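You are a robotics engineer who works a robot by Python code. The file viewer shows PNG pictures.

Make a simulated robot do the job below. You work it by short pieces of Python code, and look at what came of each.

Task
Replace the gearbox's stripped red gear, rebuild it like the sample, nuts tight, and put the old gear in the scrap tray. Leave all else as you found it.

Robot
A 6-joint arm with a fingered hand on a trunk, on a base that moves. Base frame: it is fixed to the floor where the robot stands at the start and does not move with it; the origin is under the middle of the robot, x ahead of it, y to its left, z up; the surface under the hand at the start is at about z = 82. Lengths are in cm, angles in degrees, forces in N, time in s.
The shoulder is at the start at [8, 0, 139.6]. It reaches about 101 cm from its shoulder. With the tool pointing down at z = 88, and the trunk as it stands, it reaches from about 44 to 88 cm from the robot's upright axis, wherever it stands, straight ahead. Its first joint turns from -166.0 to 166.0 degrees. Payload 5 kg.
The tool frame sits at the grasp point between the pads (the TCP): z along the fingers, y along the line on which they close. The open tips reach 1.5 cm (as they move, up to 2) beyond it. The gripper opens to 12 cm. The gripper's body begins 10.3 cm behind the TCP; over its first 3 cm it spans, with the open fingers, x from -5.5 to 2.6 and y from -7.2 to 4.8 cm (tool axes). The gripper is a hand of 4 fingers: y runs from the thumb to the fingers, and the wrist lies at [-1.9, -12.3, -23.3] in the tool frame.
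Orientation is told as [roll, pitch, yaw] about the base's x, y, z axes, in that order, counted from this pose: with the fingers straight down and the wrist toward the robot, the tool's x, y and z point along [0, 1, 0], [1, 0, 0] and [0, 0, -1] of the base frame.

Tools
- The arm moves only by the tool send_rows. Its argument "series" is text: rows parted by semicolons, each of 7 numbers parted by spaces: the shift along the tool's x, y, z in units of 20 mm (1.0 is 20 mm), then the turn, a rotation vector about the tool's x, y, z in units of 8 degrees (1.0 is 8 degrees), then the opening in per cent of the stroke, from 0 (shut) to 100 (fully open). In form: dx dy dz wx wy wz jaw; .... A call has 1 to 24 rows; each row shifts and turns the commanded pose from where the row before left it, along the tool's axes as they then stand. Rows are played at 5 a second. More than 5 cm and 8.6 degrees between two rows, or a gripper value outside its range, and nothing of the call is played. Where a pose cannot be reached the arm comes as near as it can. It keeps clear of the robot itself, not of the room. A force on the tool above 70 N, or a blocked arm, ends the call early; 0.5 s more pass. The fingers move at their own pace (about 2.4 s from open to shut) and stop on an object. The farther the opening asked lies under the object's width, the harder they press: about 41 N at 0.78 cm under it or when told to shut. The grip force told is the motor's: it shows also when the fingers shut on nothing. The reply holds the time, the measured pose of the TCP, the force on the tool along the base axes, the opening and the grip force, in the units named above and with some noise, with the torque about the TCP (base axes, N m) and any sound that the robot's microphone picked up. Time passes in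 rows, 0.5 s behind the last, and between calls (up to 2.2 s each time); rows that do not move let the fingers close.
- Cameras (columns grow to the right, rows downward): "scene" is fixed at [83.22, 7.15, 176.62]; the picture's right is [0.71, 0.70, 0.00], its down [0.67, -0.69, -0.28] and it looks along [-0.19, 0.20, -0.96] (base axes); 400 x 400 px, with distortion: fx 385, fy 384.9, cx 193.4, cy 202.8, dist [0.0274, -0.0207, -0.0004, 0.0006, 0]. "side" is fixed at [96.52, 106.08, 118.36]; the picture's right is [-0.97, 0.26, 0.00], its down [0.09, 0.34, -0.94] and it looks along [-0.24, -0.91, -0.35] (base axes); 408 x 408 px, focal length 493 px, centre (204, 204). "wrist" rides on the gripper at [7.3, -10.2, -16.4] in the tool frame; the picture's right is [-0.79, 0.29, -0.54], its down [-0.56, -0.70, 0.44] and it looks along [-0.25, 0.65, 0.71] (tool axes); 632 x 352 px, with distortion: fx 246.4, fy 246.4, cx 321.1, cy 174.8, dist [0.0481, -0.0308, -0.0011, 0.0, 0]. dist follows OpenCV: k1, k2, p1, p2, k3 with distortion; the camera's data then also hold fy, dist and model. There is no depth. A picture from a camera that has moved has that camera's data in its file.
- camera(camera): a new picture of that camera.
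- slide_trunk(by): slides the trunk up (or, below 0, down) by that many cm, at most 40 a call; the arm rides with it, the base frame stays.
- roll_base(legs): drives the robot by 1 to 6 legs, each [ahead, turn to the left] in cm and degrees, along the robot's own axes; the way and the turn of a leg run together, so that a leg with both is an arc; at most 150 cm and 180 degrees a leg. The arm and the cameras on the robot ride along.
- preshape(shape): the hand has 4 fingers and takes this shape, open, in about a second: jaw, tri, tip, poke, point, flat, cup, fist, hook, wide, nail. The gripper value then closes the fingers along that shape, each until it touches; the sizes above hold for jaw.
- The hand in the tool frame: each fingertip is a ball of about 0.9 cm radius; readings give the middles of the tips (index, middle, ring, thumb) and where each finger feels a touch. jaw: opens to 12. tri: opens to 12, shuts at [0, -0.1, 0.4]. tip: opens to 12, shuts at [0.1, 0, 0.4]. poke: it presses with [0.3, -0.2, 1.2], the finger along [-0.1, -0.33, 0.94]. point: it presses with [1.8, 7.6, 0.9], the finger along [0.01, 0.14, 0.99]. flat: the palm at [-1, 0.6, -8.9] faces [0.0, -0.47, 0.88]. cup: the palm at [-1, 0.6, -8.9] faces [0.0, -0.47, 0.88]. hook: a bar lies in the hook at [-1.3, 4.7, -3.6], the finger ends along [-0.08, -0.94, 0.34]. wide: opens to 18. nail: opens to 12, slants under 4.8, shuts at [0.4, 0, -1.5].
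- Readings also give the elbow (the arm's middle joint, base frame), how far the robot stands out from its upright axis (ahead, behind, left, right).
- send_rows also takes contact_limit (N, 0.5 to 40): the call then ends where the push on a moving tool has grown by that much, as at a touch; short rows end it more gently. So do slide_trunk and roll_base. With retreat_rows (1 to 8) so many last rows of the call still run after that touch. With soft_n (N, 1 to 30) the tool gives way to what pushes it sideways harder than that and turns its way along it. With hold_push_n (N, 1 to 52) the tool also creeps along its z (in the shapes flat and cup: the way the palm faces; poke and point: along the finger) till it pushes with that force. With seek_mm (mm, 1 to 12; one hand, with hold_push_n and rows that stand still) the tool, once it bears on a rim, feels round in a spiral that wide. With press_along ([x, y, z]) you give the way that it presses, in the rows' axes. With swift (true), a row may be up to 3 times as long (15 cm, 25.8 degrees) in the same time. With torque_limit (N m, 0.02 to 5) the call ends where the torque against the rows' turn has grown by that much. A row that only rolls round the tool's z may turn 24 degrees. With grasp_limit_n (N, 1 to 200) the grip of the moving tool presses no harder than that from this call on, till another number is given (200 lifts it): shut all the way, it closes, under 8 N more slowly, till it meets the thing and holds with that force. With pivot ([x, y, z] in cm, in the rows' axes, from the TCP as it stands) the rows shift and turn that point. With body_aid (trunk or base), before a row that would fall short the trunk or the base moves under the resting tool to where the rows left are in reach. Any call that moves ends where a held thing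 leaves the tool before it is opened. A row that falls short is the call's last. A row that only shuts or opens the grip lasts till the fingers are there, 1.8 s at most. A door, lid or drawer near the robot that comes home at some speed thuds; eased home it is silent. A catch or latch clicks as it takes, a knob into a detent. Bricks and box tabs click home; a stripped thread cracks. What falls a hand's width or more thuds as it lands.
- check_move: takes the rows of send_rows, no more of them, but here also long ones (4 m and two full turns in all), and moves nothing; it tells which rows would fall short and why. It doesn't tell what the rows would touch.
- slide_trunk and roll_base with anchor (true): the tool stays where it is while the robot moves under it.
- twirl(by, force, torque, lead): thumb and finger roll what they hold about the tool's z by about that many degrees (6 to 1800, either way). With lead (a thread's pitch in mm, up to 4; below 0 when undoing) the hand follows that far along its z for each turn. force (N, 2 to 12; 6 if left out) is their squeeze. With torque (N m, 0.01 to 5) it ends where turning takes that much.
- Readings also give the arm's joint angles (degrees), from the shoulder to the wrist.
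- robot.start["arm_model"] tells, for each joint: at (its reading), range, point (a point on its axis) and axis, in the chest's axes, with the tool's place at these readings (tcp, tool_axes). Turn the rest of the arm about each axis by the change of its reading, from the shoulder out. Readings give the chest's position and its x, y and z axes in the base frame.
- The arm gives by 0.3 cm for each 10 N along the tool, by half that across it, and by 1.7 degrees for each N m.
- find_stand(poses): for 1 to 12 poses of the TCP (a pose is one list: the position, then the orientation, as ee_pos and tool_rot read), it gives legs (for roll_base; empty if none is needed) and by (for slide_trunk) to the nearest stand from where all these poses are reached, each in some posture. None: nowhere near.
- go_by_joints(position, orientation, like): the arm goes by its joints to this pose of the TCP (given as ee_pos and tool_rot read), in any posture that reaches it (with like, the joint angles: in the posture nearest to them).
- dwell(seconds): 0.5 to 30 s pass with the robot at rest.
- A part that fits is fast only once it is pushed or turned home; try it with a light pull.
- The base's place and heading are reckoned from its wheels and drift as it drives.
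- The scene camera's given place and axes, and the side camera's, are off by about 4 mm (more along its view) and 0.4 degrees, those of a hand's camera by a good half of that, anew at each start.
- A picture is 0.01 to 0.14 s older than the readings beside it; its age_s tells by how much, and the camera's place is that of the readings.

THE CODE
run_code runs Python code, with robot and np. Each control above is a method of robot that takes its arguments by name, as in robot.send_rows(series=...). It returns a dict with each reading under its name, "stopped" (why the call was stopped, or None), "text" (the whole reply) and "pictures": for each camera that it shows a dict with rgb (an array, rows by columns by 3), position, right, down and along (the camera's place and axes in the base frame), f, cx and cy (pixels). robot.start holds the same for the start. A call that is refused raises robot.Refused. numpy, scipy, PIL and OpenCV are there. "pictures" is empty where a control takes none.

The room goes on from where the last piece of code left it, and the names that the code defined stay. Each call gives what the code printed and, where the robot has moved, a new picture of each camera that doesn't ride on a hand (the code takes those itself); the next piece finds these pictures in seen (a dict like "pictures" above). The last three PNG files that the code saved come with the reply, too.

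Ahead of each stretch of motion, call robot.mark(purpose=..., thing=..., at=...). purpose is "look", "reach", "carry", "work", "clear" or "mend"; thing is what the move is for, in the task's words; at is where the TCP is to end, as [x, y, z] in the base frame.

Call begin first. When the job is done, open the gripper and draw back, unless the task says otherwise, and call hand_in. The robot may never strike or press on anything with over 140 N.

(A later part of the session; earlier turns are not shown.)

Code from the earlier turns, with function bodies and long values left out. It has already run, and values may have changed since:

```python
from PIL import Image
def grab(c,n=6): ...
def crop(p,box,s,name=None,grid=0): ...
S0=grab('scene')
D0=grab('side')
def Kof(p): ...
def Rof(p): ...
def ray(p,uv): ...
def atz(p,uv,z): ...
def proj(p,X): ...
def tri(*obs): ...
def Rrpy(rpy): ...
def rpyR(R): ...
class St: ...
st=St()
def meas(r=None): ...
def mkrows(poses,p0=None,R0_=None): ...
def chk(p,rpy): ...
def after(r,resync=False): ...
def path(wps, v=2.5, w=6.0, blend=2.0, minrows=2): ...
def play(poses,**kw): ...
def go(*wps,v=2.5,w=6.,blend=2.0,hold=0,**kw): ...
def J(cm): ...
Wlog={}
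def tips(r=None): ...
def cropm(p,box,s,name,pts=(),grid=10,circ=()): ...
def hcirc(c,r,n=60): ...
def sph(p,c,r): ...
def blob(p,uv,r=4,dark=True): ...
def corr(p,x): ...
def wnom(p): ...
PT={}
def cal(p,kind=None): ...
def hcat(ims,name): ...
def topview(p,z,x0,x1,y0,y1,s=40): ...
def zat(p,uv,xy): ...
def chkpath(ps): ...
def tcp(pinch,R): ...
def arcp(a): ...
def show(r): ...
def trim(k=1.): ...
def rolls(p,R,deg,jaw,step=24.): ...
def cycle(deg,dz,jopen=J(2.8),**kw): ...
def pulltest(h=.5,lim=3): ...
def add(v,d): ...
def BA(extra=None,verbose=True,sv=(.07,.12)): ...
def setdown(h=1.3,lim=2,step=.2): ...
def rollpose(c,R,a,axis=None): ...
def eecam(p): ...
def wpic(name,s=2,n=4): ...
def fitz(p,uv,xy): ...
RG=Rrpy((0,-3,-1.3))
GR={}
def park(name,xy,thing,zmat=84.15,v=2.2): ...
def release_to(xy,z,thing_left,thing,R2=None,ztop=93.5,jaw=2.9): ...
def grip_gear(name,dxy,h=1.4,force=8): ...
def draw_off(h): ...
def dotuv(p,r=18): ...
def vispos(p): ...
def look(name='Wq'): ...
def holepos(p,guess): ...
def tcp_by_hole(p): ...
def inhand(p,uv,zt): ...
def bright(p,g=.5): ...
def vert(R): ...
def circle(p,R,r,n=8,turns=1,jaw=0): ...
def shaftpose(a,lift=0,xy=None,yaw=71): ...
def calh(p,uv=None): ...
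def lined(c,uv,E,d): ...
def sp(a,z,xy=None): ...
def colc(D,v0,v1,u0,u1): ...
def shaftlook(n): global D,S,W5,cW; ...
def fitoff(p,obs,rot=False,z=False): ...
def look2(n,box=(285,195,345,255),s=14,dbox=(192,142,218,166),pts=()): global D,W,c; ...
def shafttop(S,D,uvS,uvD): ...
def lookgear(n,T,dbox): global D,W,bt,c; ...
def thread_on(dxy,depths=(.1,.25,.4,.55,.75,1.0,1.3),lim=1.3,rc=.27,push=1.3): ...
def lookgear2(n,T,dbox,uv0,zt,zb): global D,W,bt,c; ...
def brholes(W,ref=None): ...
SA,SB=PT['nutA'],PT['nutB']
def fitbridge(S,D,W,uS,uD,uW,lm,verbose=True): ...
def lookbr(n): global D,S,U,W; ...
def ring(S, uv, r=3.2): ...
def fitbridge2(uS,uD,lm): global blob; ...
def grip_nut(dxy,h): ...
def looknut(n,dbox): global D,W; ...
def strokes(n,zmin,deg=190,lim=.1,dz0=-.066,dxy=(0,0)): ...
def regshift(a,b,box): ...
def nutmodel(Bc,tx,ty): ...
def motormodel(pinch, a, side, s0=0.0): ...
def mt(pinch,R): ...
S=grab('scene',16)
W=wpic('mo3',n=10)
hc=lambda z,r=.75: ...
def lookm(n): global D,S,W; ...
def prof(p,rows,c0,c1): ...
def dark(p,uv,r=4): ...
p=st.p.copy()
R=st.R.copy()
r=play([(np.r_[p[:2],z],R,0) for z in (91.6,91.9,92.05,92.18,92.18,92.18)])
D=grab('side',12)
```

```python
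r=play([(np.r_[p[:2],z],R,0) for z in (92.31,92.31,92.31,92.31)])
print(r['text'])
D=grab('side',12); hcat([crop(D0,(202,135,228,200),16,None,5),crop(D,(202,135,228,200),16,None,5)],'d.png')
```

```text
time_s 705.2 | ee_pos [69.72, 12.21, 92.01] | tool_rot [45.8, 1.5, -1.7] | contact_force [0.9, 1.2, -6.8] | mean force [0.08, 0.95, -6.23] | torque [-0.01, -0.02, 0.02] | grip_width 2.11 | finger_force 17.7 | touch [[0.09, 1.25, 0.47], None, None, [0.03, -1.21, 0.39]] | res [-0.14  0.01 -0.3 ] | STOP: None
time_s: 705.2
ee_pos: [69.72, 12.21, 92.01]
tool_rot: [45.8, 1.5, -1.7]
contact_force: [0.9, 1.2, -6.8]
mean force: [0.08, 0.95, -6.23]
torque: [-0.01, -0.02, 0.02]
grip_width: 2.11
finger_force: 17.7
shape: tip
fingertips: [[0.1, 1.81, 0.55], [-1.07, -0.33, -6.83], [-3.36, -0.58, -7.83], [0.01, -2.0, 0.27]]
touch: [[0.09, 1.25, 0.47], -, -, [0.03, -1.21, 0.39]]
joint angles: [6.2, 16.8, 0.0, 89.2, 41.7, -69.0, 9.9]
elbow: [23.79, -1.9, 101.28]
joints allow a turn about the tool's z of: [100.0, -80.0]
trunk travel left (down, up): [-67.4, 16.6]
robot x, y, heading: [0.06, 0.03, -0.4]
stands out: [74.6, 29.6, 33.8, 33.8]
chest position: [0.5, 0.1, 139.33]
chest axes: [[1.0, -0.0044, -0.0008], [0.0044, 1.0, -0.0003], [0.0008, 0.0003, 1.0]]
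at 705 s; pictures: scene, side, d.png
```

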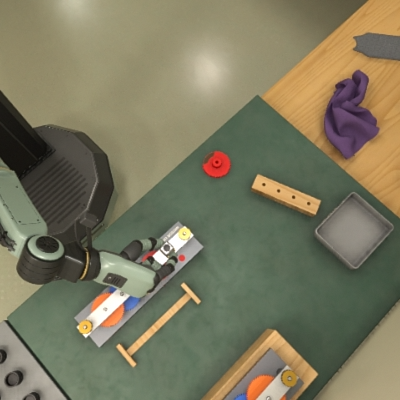

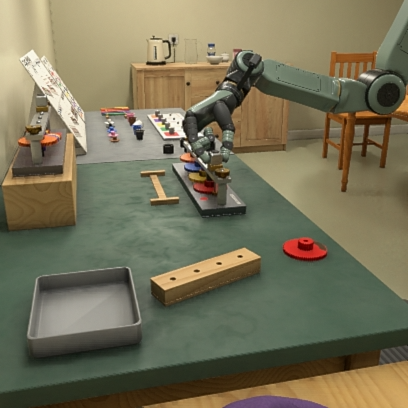

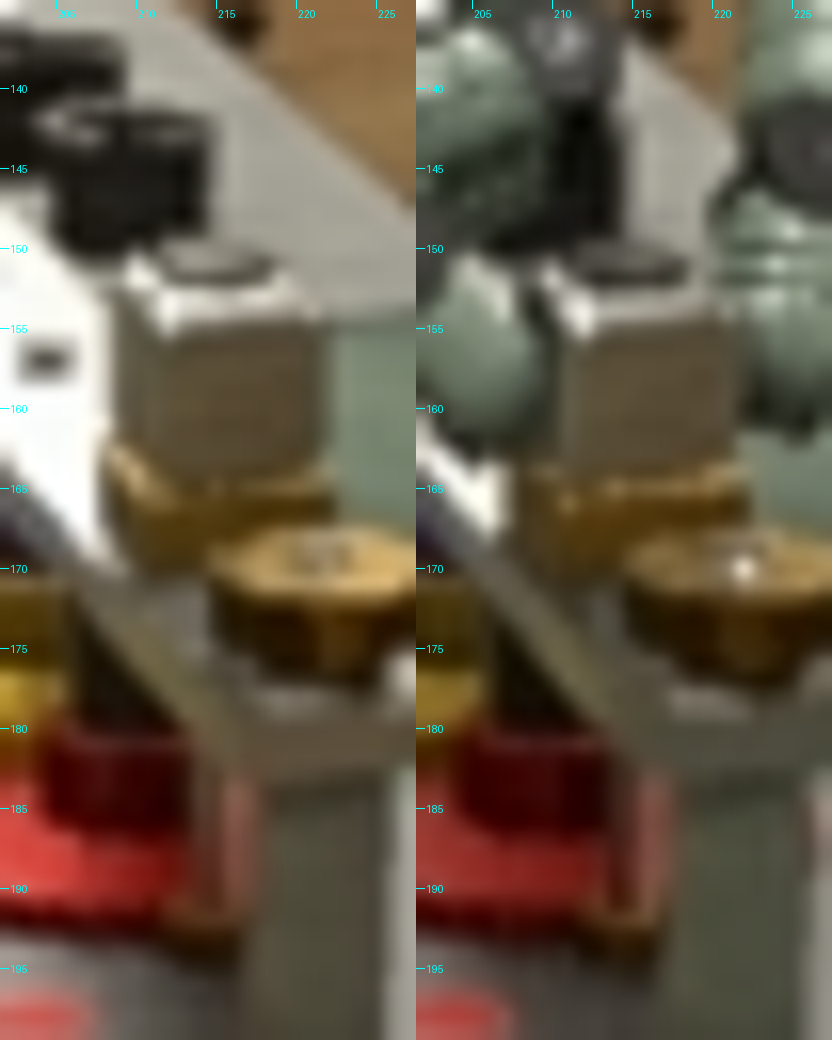

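```python
S=grab('scene',8); cS=cal(S)
crop(S,(300,180,400,280),9,'a.png',10)
print(robot.find_stand(poses=[[61.2,38.1,84.3,0,-3,25],[97,47.5,85,0,0,25]])['text'])
print(robot.find_stand(poses=[[97,47.5,85,0,0,25]])['text'])
print(robot.find_stand(poses=[[97,47.5,85,0,0,25],[97,47.5,93,0,0,25]])['text'])
print(robot.start['arm_model'])
print({k:(v[0],rpyR(v[1]),v[2]) for k,v in GR.items()})
```

```text
legs: [[0.0, 26.6], [33.54, 0.0], [0.0, -26.6]]
by: -10.0
legs: [[0.0, 26.6], [33.54, 0.0], [0.0, -26.6]]
by: -10.0
legs: [[0.0, 26.6], [33.54, 0.0], [0.0, -26.6]]
by: -10.0
{'at': [-34.31, 33.67, 0.0, 100.37, -20.22, -101.41, 24.42], 'range': [[-164.0, 164.0], [-66.0, 124.0], [0.0, 0.0], [2.0, 147.0], [-164.0, 164.0], [-115.0, 115.0], [-172.0, 172.0]], 'point': [[7.99, -0.02, 10.51], [7.99, -0.02, 0.01], [13.58, 3.8, -10.16], [29.3, 14.53, -31.72], [37.98, 20.45, -26.94], [51.7, 29.81, -10.88], [55.91, 29.81, -16.47]], 'axis': [[0.0001, 0.0001, -1.0], [0.5636, -0.826, 0.0], [0.0, 0.0, 0.0], [0.5636, -0.826, 0.0], [0.5937, 0.4051, 0.6953], [0.3304, -0.9106, 0.2484], [0.6018, 0.0004, -0.7987]], 'slides': [False, False, False, False, False, False, False], 'tcp': [63.99, 31.77, -34.18], 'tool_axes': [[-0.0002, 1.0, 0.0004], [1.0, 0.0002, -0.0001], [-0.0001, 0.0004, -1.0]]}
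{'O': (array([69.24, -5.44, 88.93]), array([-2.98177001e-16, -3.00000000e+00, -1.30000000e+00]), array([69.  , -5.46, 88.99])), 'B': (array([69.03172846, -0.49229627, 88.14      ]), array([ 9.93923338e-17, -3.20000000e+00, -1.10000000e+00]), array([68.97, -0.63, 88.2 ])), 'Y': (array([58.42222469,  7.6715338 , 84.49      ]), array([-2.98177001e-16, -3.00000000e+00, -1.30000000e+00]), array([58.66,  7.72, 84.45])), 'R': (array([69.56506116,  8.81886875, 86.45      ]), array([ 0. , -3. , 43.7]), array([69.36460762,  8.91580386, 86.45290956]))}
at 705 s; pictures: scene, side, a.png
```

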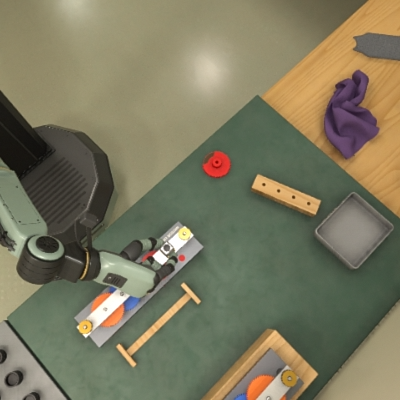

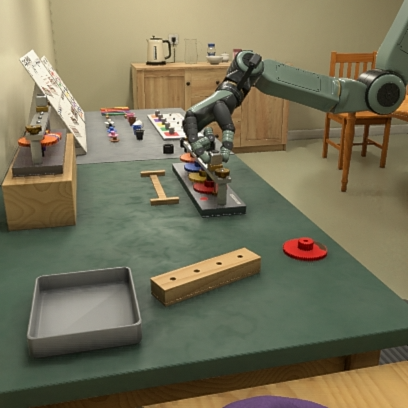

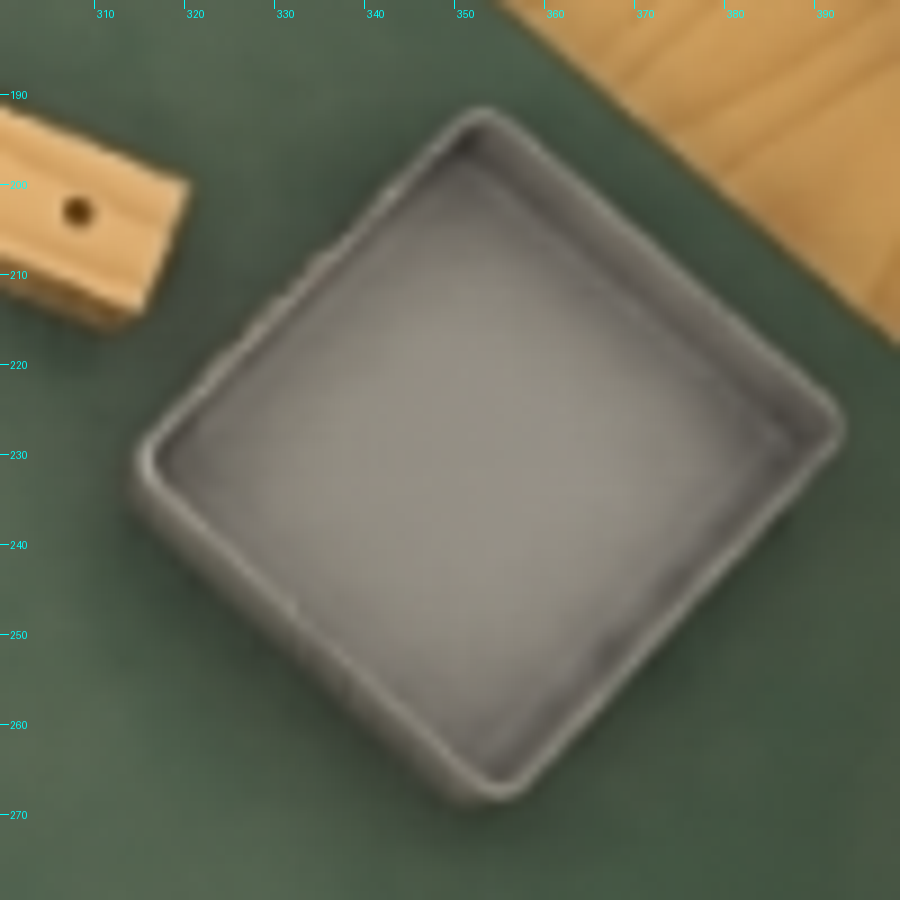

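```python
ims=[Image.fromarray(bright(Wlog[k],.7)['rgb']) for k in ('fl0','fl1','fl2','fl3','fl7','fl8')]
im=Image.new('RGB',(632*2,352*3))
for i,x in enumerate(ims): im.paste(x,((i%2)*632,(i//2)*352))
im.save('a.png')
D=grab('side',8); cD=cal(D)
crop(bright(D,.6),(200,280,408,408),5,'d.png',20)
for uv in ((313.5,230.5),(353,190.5),(394.5,226.5),(355,269.5)): print(atz(cS,np.array(uv),84.9).round(1))
print(tri((cS,np.array((315.7,230.5))),(cD,np.array((131,268.5)))))
print(tri((cS,np.array((353,192))),(cD,np.array((141,325)))))
crop(S,(0,100,130,270),7,'s.png',10)
```

```text
[90.6 42.  84.9]
[91.  56.8 84.9]
[103.9  56.6  84.9]
[103.5  41.6  84.9]
(array([90.71, 42.4 , 84.78]), [array([-0.7, -0.7]), array([-1.7,  0.1])])
(array([91.15, 56.61, 84.68]), [array([-0.3, -0.3]), array([-0.9,  0. ])])
at 705 s; pictures: a.png, d.png, s.png
```

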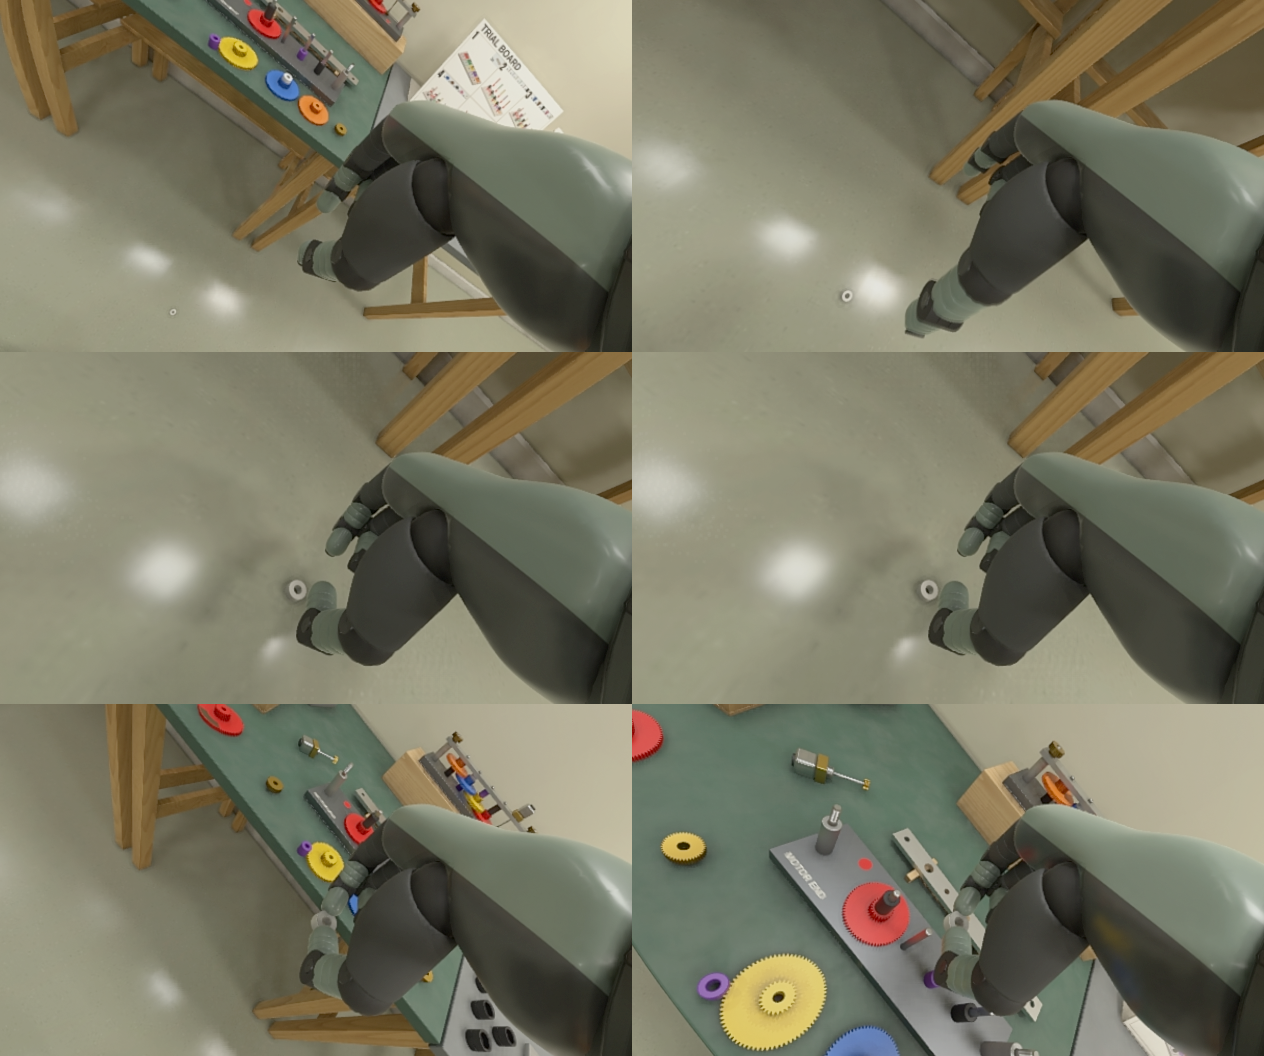

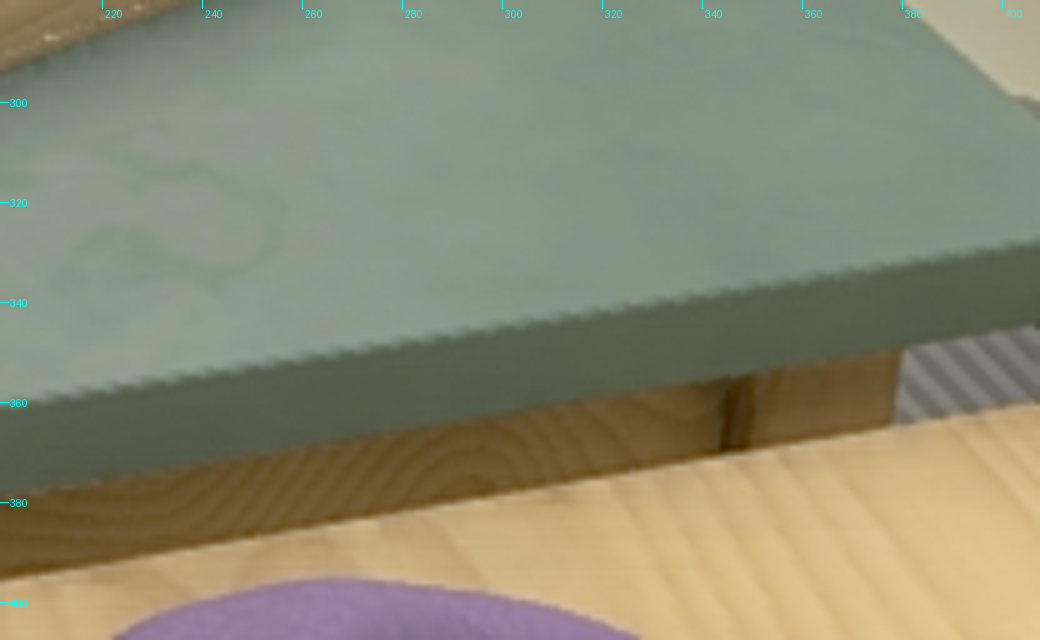

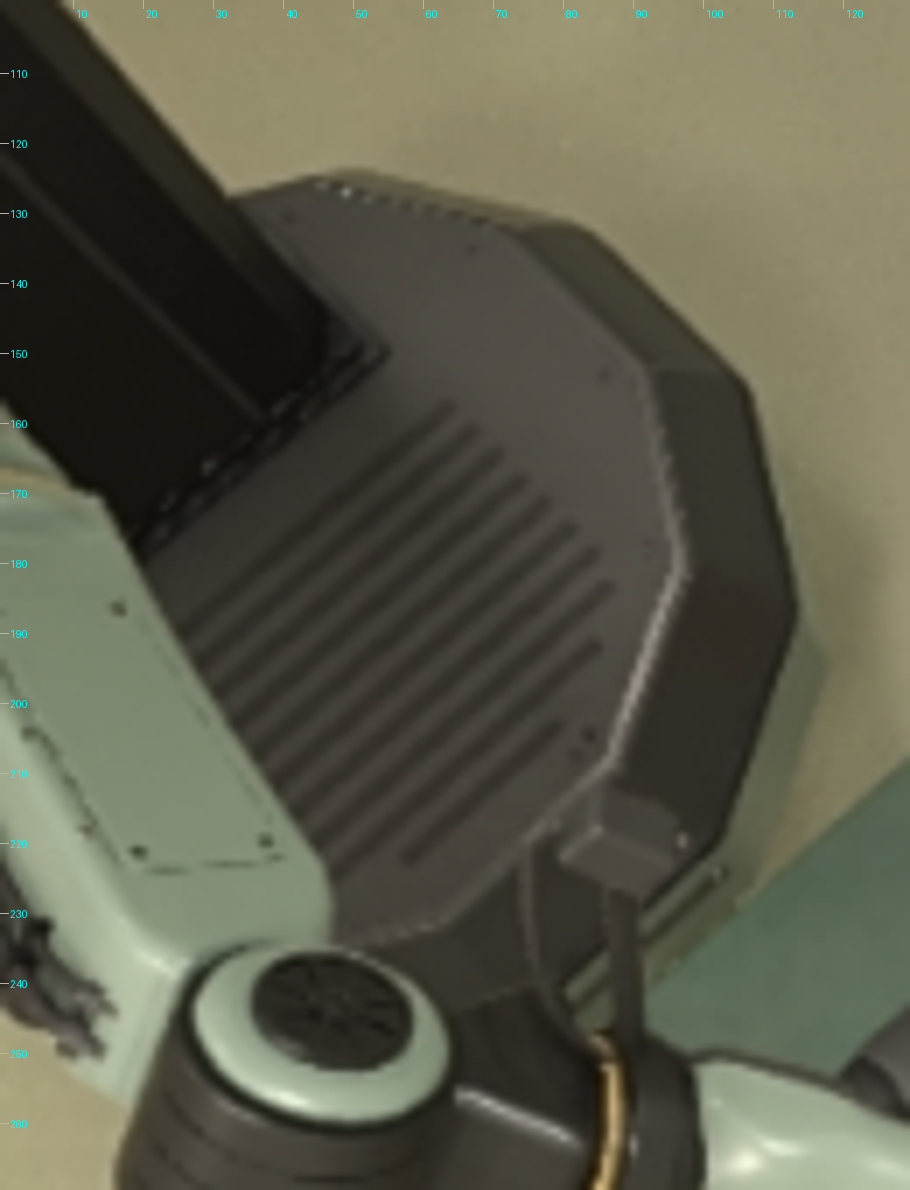

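```python
p=st.p.copy(); R=st.R.copy(); p[2]=92.02
robot.mark(purpose='clear',thing='motor',at=[71.0,12.4,98.0])
r=play([(p,R,0),(p,R,J(4.4))])
r=go((p+[0,-.3,4.2],R,J(4.4)),((71.0,12.3,98.0),RG,J(5)),v=1.8,w=6.5,blend=1.2)
Dm=grab('side',12); Sm=grab('scene',12); W=wpic('done1')
hcat([crop(D0,(165,130,255,222),9,None,10),crop(Dm,(165,130,255,222),9,None,10)],'d.png')
print(r['text'])
```

```text
time_s 707.1 | ee_pos [69.74, 12.15, 92.12] | tool_rot [46.1, 1.6, -1.5] | contact_force [0.2, 0.3, -1.8] | torque [0.0, -0.01, 0.0] | grip_width 4.41 | finger_force 0.1 | res [-0.12 -0.05  0.1 ] | STOP: None
time_s 709.8 | ee_pos [70.99, 12.1, 97.94] | tool_rot [0.2, -3.1, -1.7] | contact_force [-0.6, 0.1, 0.3] | torque [0.0, -0.03, 0.03] | grip_width 4.92 | finger_force 0.1 | res [-0.01 -0.2  -0.06] | STOP: None
time_s: 709.8
ee_pos: [70.99, 12.1, 97.94]
tool_rot: [0.2, -3.1, -1.7]
contact_force: [-0.6, 0.1, 0.3]
torque: [0.0, -0.03, 0.03]
grip_width: 4.92
finger_force: 0.1
shape: tip
fingertips: [[0.0, 3.38, 0.55], [-1.12, -0.47, -5.57], [-3.28, -0.83, -6.59], [0.05, -3.46, 0.33]]
joint angles: [-12.6, 24.3, 0.0, 101.4, -8.9, -86.4, 11.5]
elbow: [28.06, 4.21, 103.99]
joints allow a turn about the tool's z of: [80.0, -140.0]
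trunk travel left (down, up): [-67.4, 16.6]
robot x, y, heading: [0.05, 0.03, -0.4]
stands out: [76.6, 29.6, 33.8, 33.8]
chest position: [0.34, -0.1, 139.38]
chest axes: [[1.0, -0.0044, -0.0001], [0.0044, 1.0, 0.0], [0.0001, 0.0, 1.0]]
at 710 s; pictures: scene, side, w.png, d.png
```

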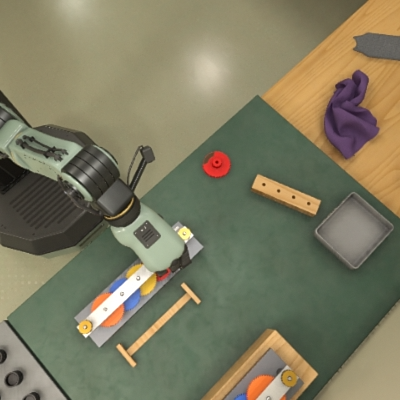

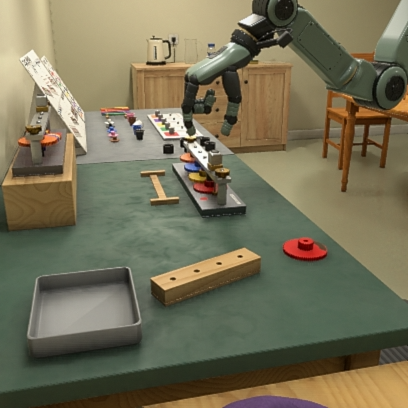

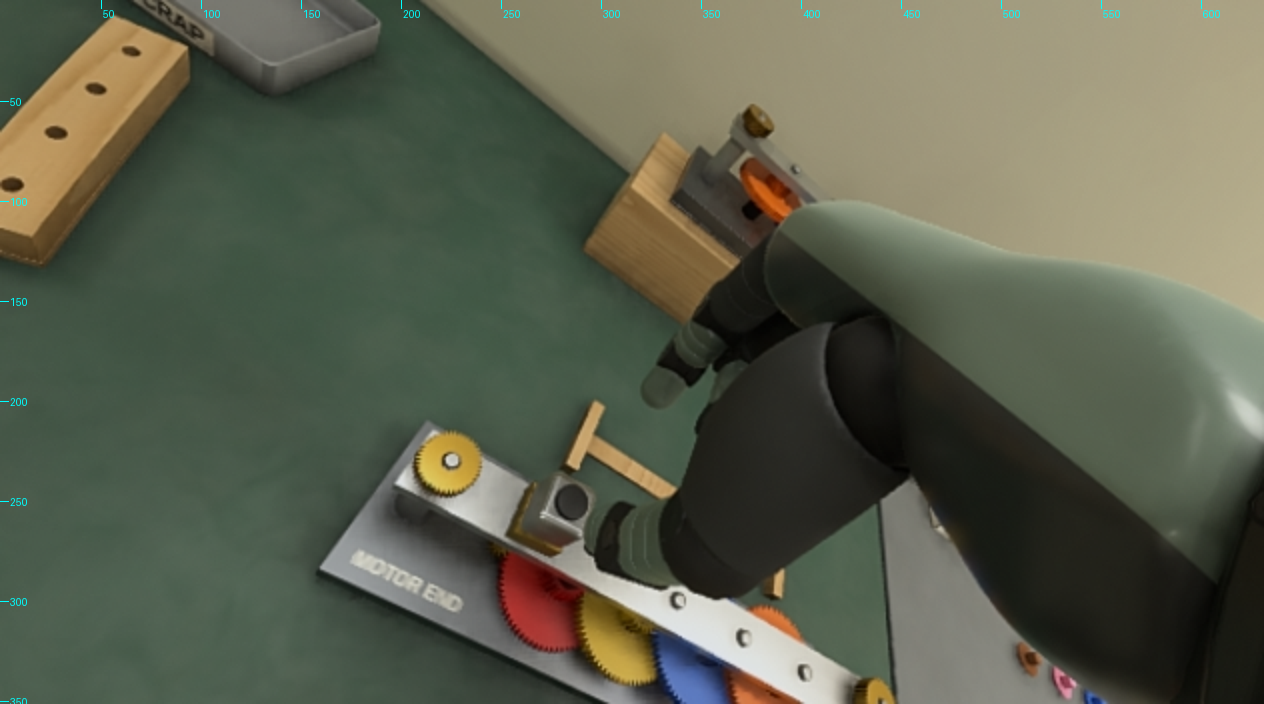

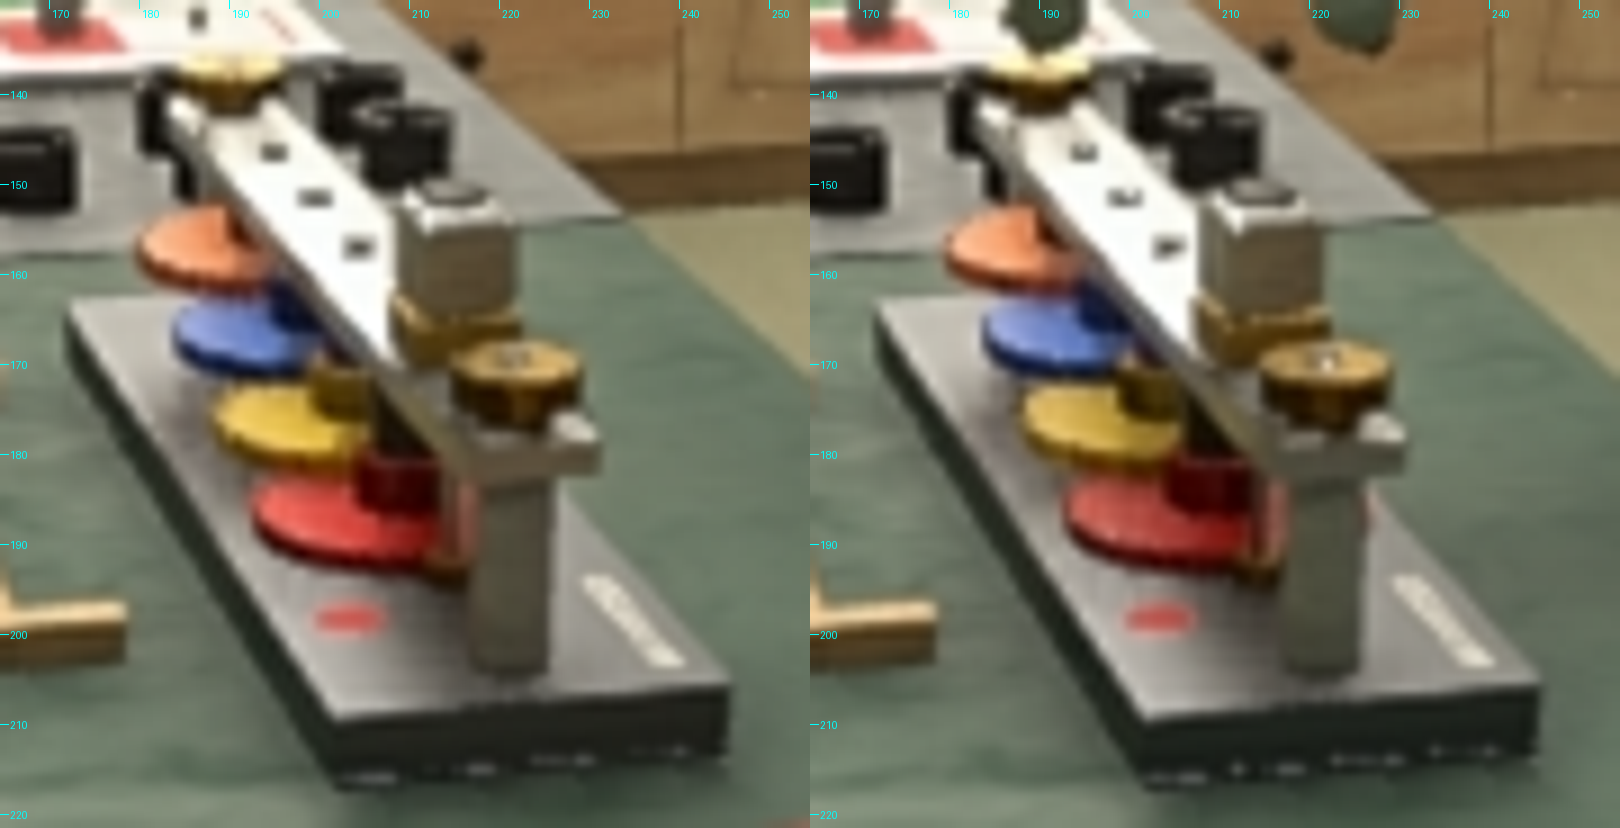

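```python
robot.mark(purpose='reach',thing='old gear',at=[61.2,38.1,84.3])
r=after(robot.roll_base(legs=[[0,22.2]]),resync=True); print(r['text'])
r=after(robot.preshape(shape='tri'),resync=True); st.jaw=100
W=wpic('og1'); D=grab('side',8); S=grab('scene',8)
crop(D,(270,225,340,270),14,'d.png',5)
```

```text
time_s 711.6 | ee_pos [61.22, 37.76, 97.86] | tool_rot [0.3, -3.1, 20.2] | contact_force [-0.5, 1.3, -0.4] | torque [0.0, -0.01, 0.03] | grip_width 4.92 | finger_force 0.0 | res [0. 0. 0.] | STOP: None
time_s: 711.6
ee_pos: [61.22, 37.76, 97.86]
tool_rot: [0.3, -3.1, 20.2]
contact_force: [-0.5, 1.3, -0.4]
torque: [0.0, -0.01, 0.03]
grip_width: 4.92
finger_force: 0.0
shape: tip
fingertips: [[0.0, 3.38, 0.55], [-1.12, -0.47, -5.57], [-3.28, -0.83, -6.59], [0.05, -3.46, 0.33]]
joint angles: [-12.5, 24.3, 0.0, 101.2, -8.9, -86.2, 11.5]
elbow: [24.36, 14.38, 103.92]
trunk travel left (down, up): [-67.3, 16.7]
robot x, y, heading: [0.08, -0.07, 21.7]
stands out: [76.7, 29.6, 33.8, 33.8]
chest position: [0.36, -0.14, 139.38]
chest axes: [[0.9289, 0.3704, -0.0002], [-0.3704, 0.9289, 0.0004], [0.0003, -0.0003, 1.0]]
time_s 712.5 | ee_pos [61.22, 37.73, 97.85] | tool_rot [0.3, -3.1, 20.2] | contact_force [0.7, 0.3, 0.4] | torque [0.01, 0.02, 0.0] | grip_width 11.17 | finger_force 0.0 | res [0. 0. 0.] | STOP: None
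at 713 s; pictures: scene, side, w.png, d.png
```

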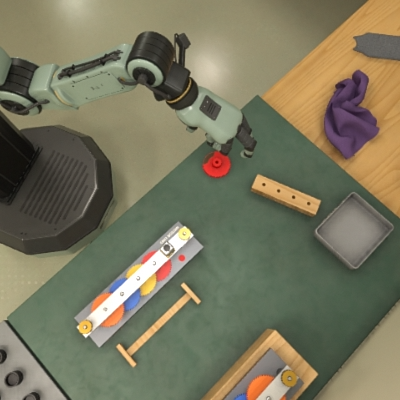

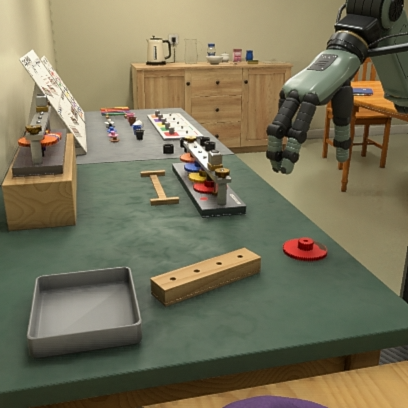

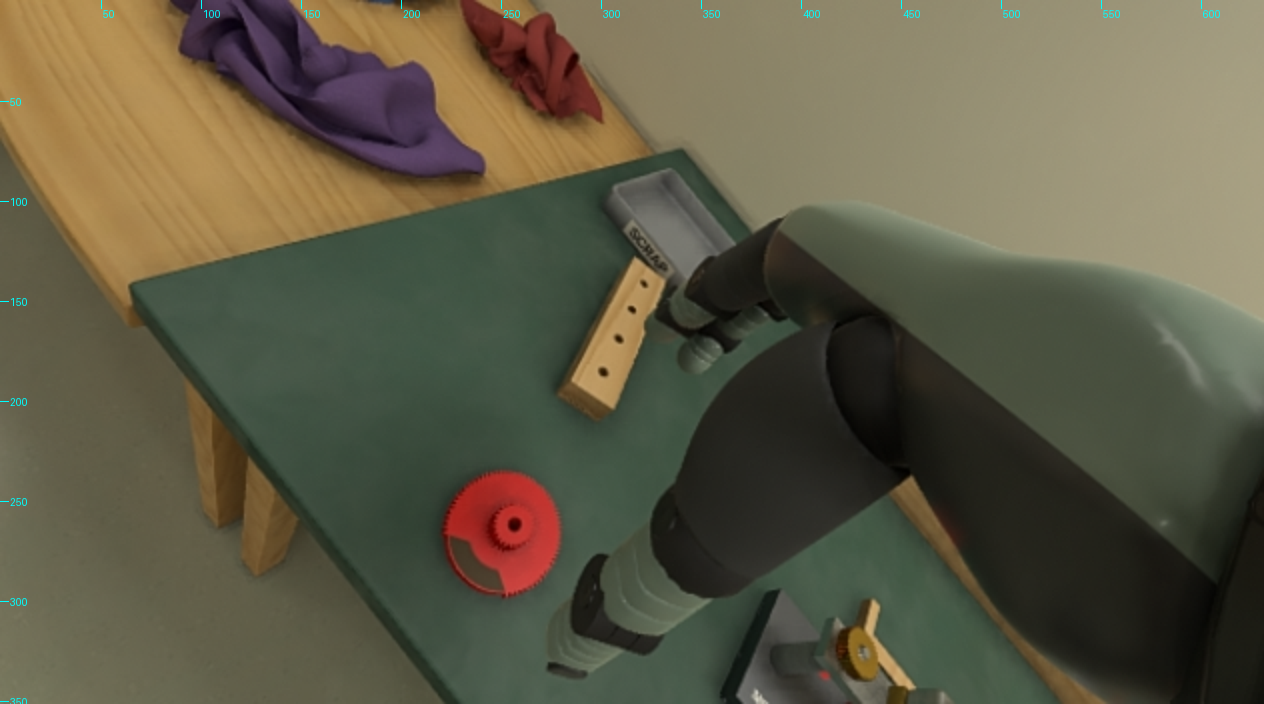

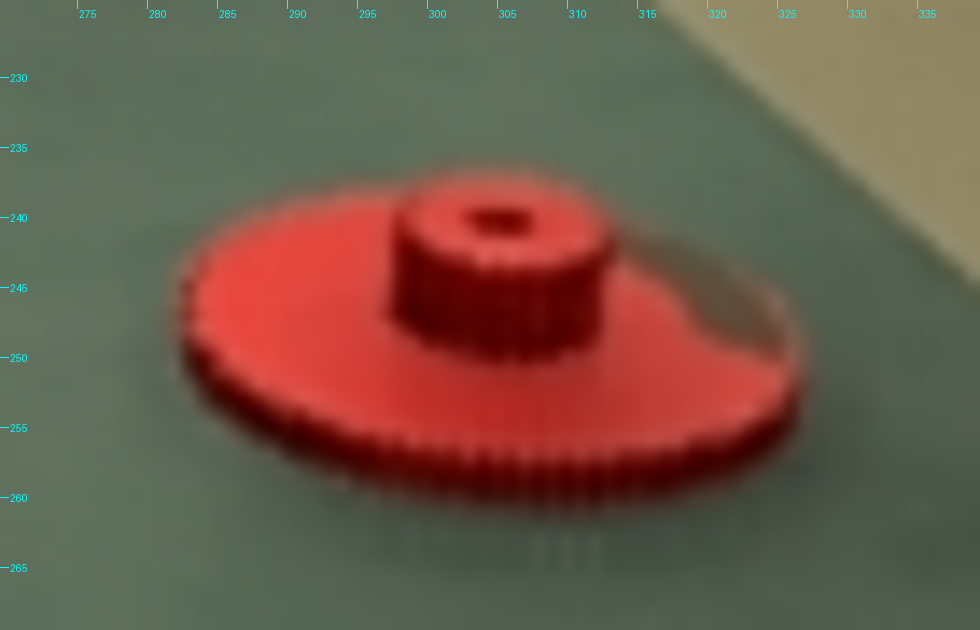

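```python
cS,cD=cal(S),cal(D); c=cal(W)
uvs=blob(S,(216,162),2); print(uvs)
G,res=tri((cS,np.array(uvs)),(cD,np.array((305.1,240.2)))); print(G,res)
uv=blob(W,(256.7,262),5); g=atz(c,np.array(uv),84.1); print(uv,g)
offg,_=fitoff(W,[(PT['h1'],blob(W,(301,186),4)),(PT['h2'],blob(W,(309,169),4)),(np.r_[G[:2],84.1],uv),(SA,(432,326.3))],z=True,rot=True)
Rg2=Rrpy([0,-3,20.5])
g2=np.r_[G[:2],84.1]-offg[:3]; print(g2)
r=go(((g[0],g[1],88.5),Rg2,J(3.8)),((g[0],g[1],85.9),Rg2,J(3.2)),v=1.3)
W=wpic('og2'); D=grab('side',8); crop(D,(270,205,340,270),14,'d.png',5); crop(bright(W,.8),(250,170,390,310),7,'a.png',10); print(r['fingertips'])
```

```text
(np.float64(216.35), np.float64(161.77))
[61.1  38.6  83.99] [array([-0., -0.]), array([-0.1,  0. ])]
(np.float64(256.82), np.float64(261.87)) [61.45589669 37.83803993 84.1       ]
off [-0.32  0.75 -0.08  0.59] res [-0.   0.1 -0.1  0.   0.  -0.1  0.  -0.  -0.2  0.3]
[61.42395251 37.85137194 84.17925877]
time_s 715.3 | ee_pos [61.54, 37.95, 86.02] | tool_rot [0.3, -3.1, 20.2] | contact_force [-0.8, 1.1, -0.8] | torque [0.04, 0.02, 0.01] | grip_width 3.33 | finger_force 0.1 | res [0.08 0.11 0.12] | STOP: None
[[1.09, 2.13, 0.41], [-1.05, 2.37, 0.27], [-3.25, -0.88, -6.68], [-0.02, -2.13, 0.18]]
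at 715 s; pictures: scene, side, w.png, d.png, a.png
```

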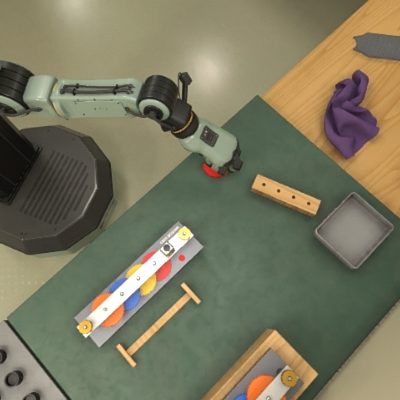

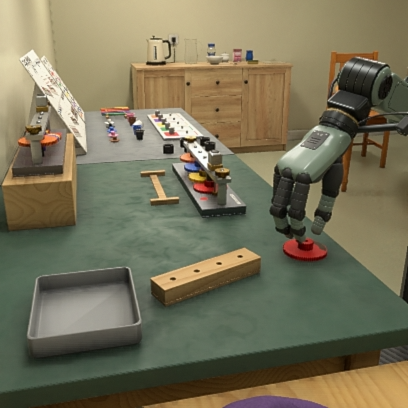

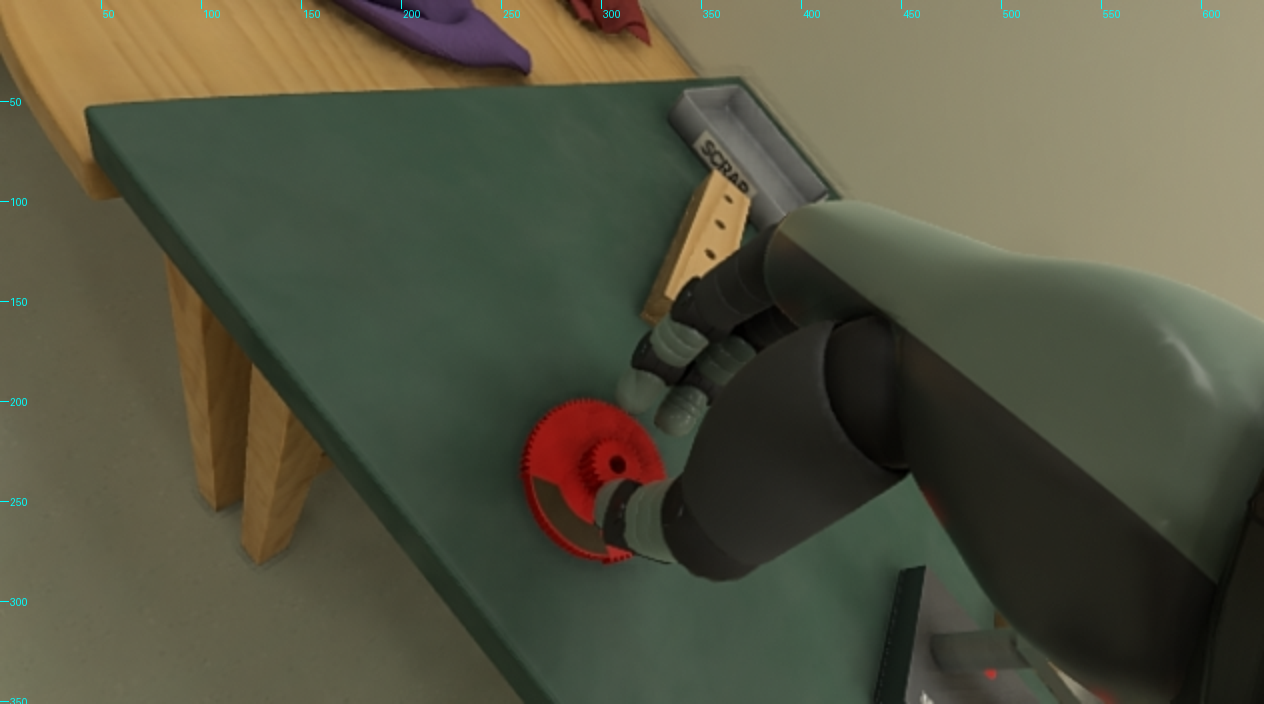

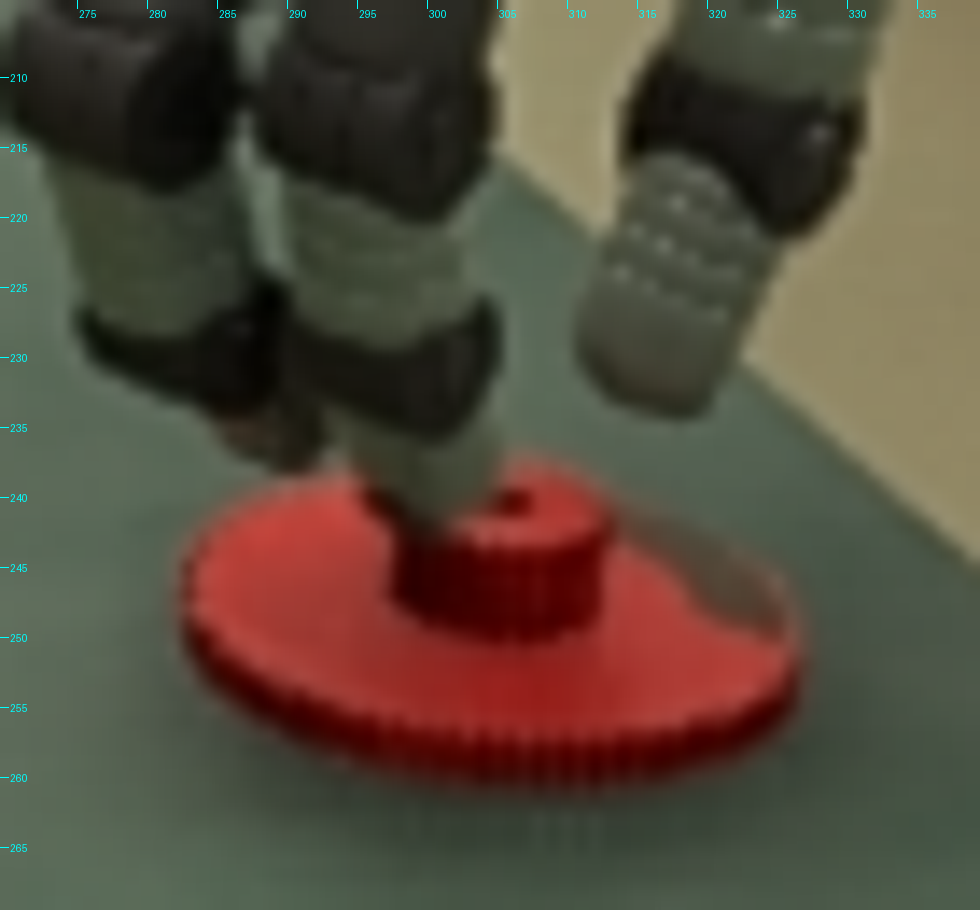

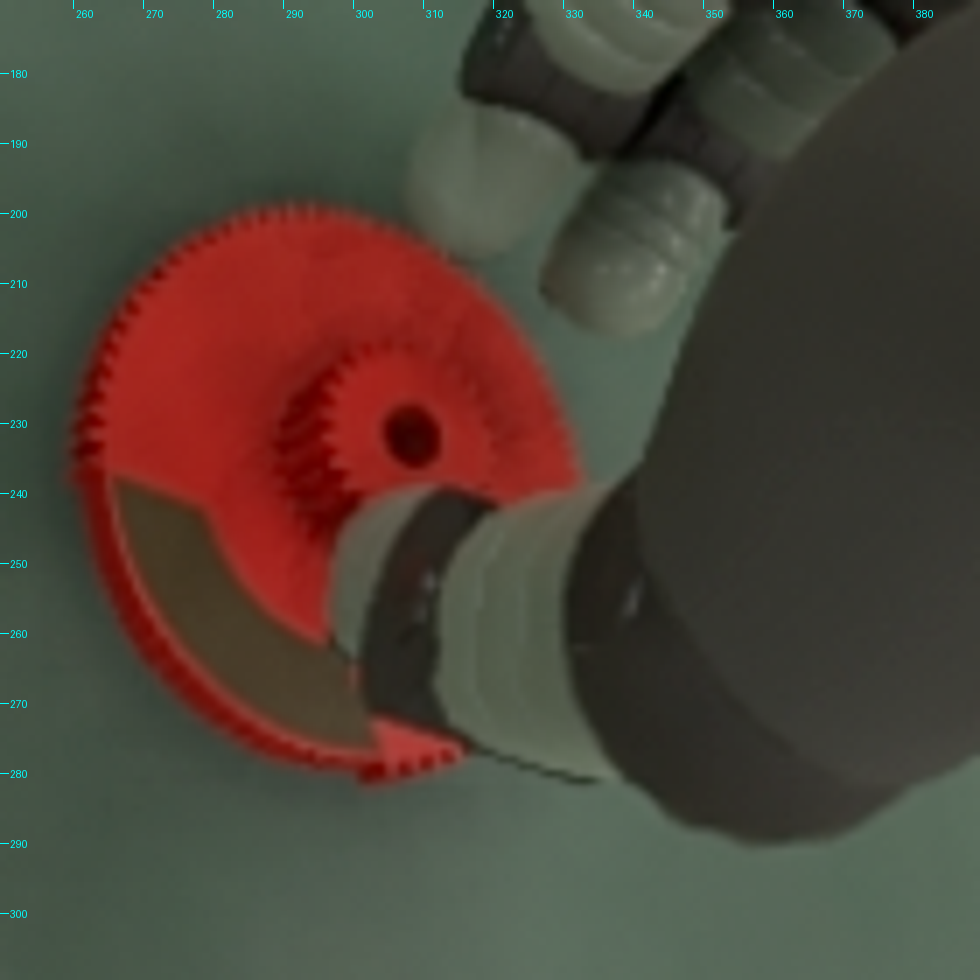

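```python
c=cal(W); e,Re=W['ee']
g=atz(c,np.array(blob(W,(308.3,231.8),6)),84.12); print(g,g-e)
print('legs',atz(c,np.array((130,282.)),0).round(1),atz(c,np.array((122,273.)),0).round(1),atz(c,np.array((141,276.)),0).round(1),atz(c,np.array((108,255.)),0).round(1))
dxy=(g-e)[:2]-0.02; print(dxy)
r=grip_gear('old',dxy,h=1.65,force=9); print(r.get('touch'))
W=wpic('og3'); D=grab('side',8); crop(D,(270,205,340,270),14,'d.png',5); crop(bright(W,.8),(250,170,390,310),7,'a.png',10)
```

```text
[61.43075783 37.9054785  84.12      ] [-0.12644933  0.02470949 -1.85731182]
legs [60.4 54.4  0. ] [60.3 58.1  0. ] [63.4 53.9  0. ] [60.6 65.2  0. ]
[-0.14644933  0.00470949]
time_s 717.0 | ee_pos [61.39, 37.79, 84.48] | tool_rot [0.3, -3.1, 20.2] | contact_force [0.0, 0.3, 0.3] | torque [0.0, 0.0, 0.04] | grip_width 2.63 | finger_force 0.0 | res [ 0.08 -0.05  0.13] | STOP: None
time_s 718.5 | ee_pos [61.39, 37.8, 84.48] | tool_rot [0.2, -3.2, 20.2] | contact_force [0.8, -0.8, -0.1] | mean force [0.23, -0.06, 0.27] | torque [-0.02, -0.03, 0.01] | grip_width 1.49 | finger_force 7.7 | touch [[0.69, 0.94, 0.5], [-0.8, 1.0, 0.48], None, [-0.09, -1.16, 0.41]] | res [ 0.08 -0.04  0.13] | STOP: None
[[1.14, 1.42, 0.51], [-1.06, 1.66, 0.37], [-3.3, -0.79, -7.26], [0.0, -2.01, 0.29]]
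[[0.69, 0.94, 0.5], [-0.8, 1.0, 0.48], None, [-0.09, -1.16, 0.41]]
at 719 s; pictures: scene, side, w.png, d.png, a.png
```

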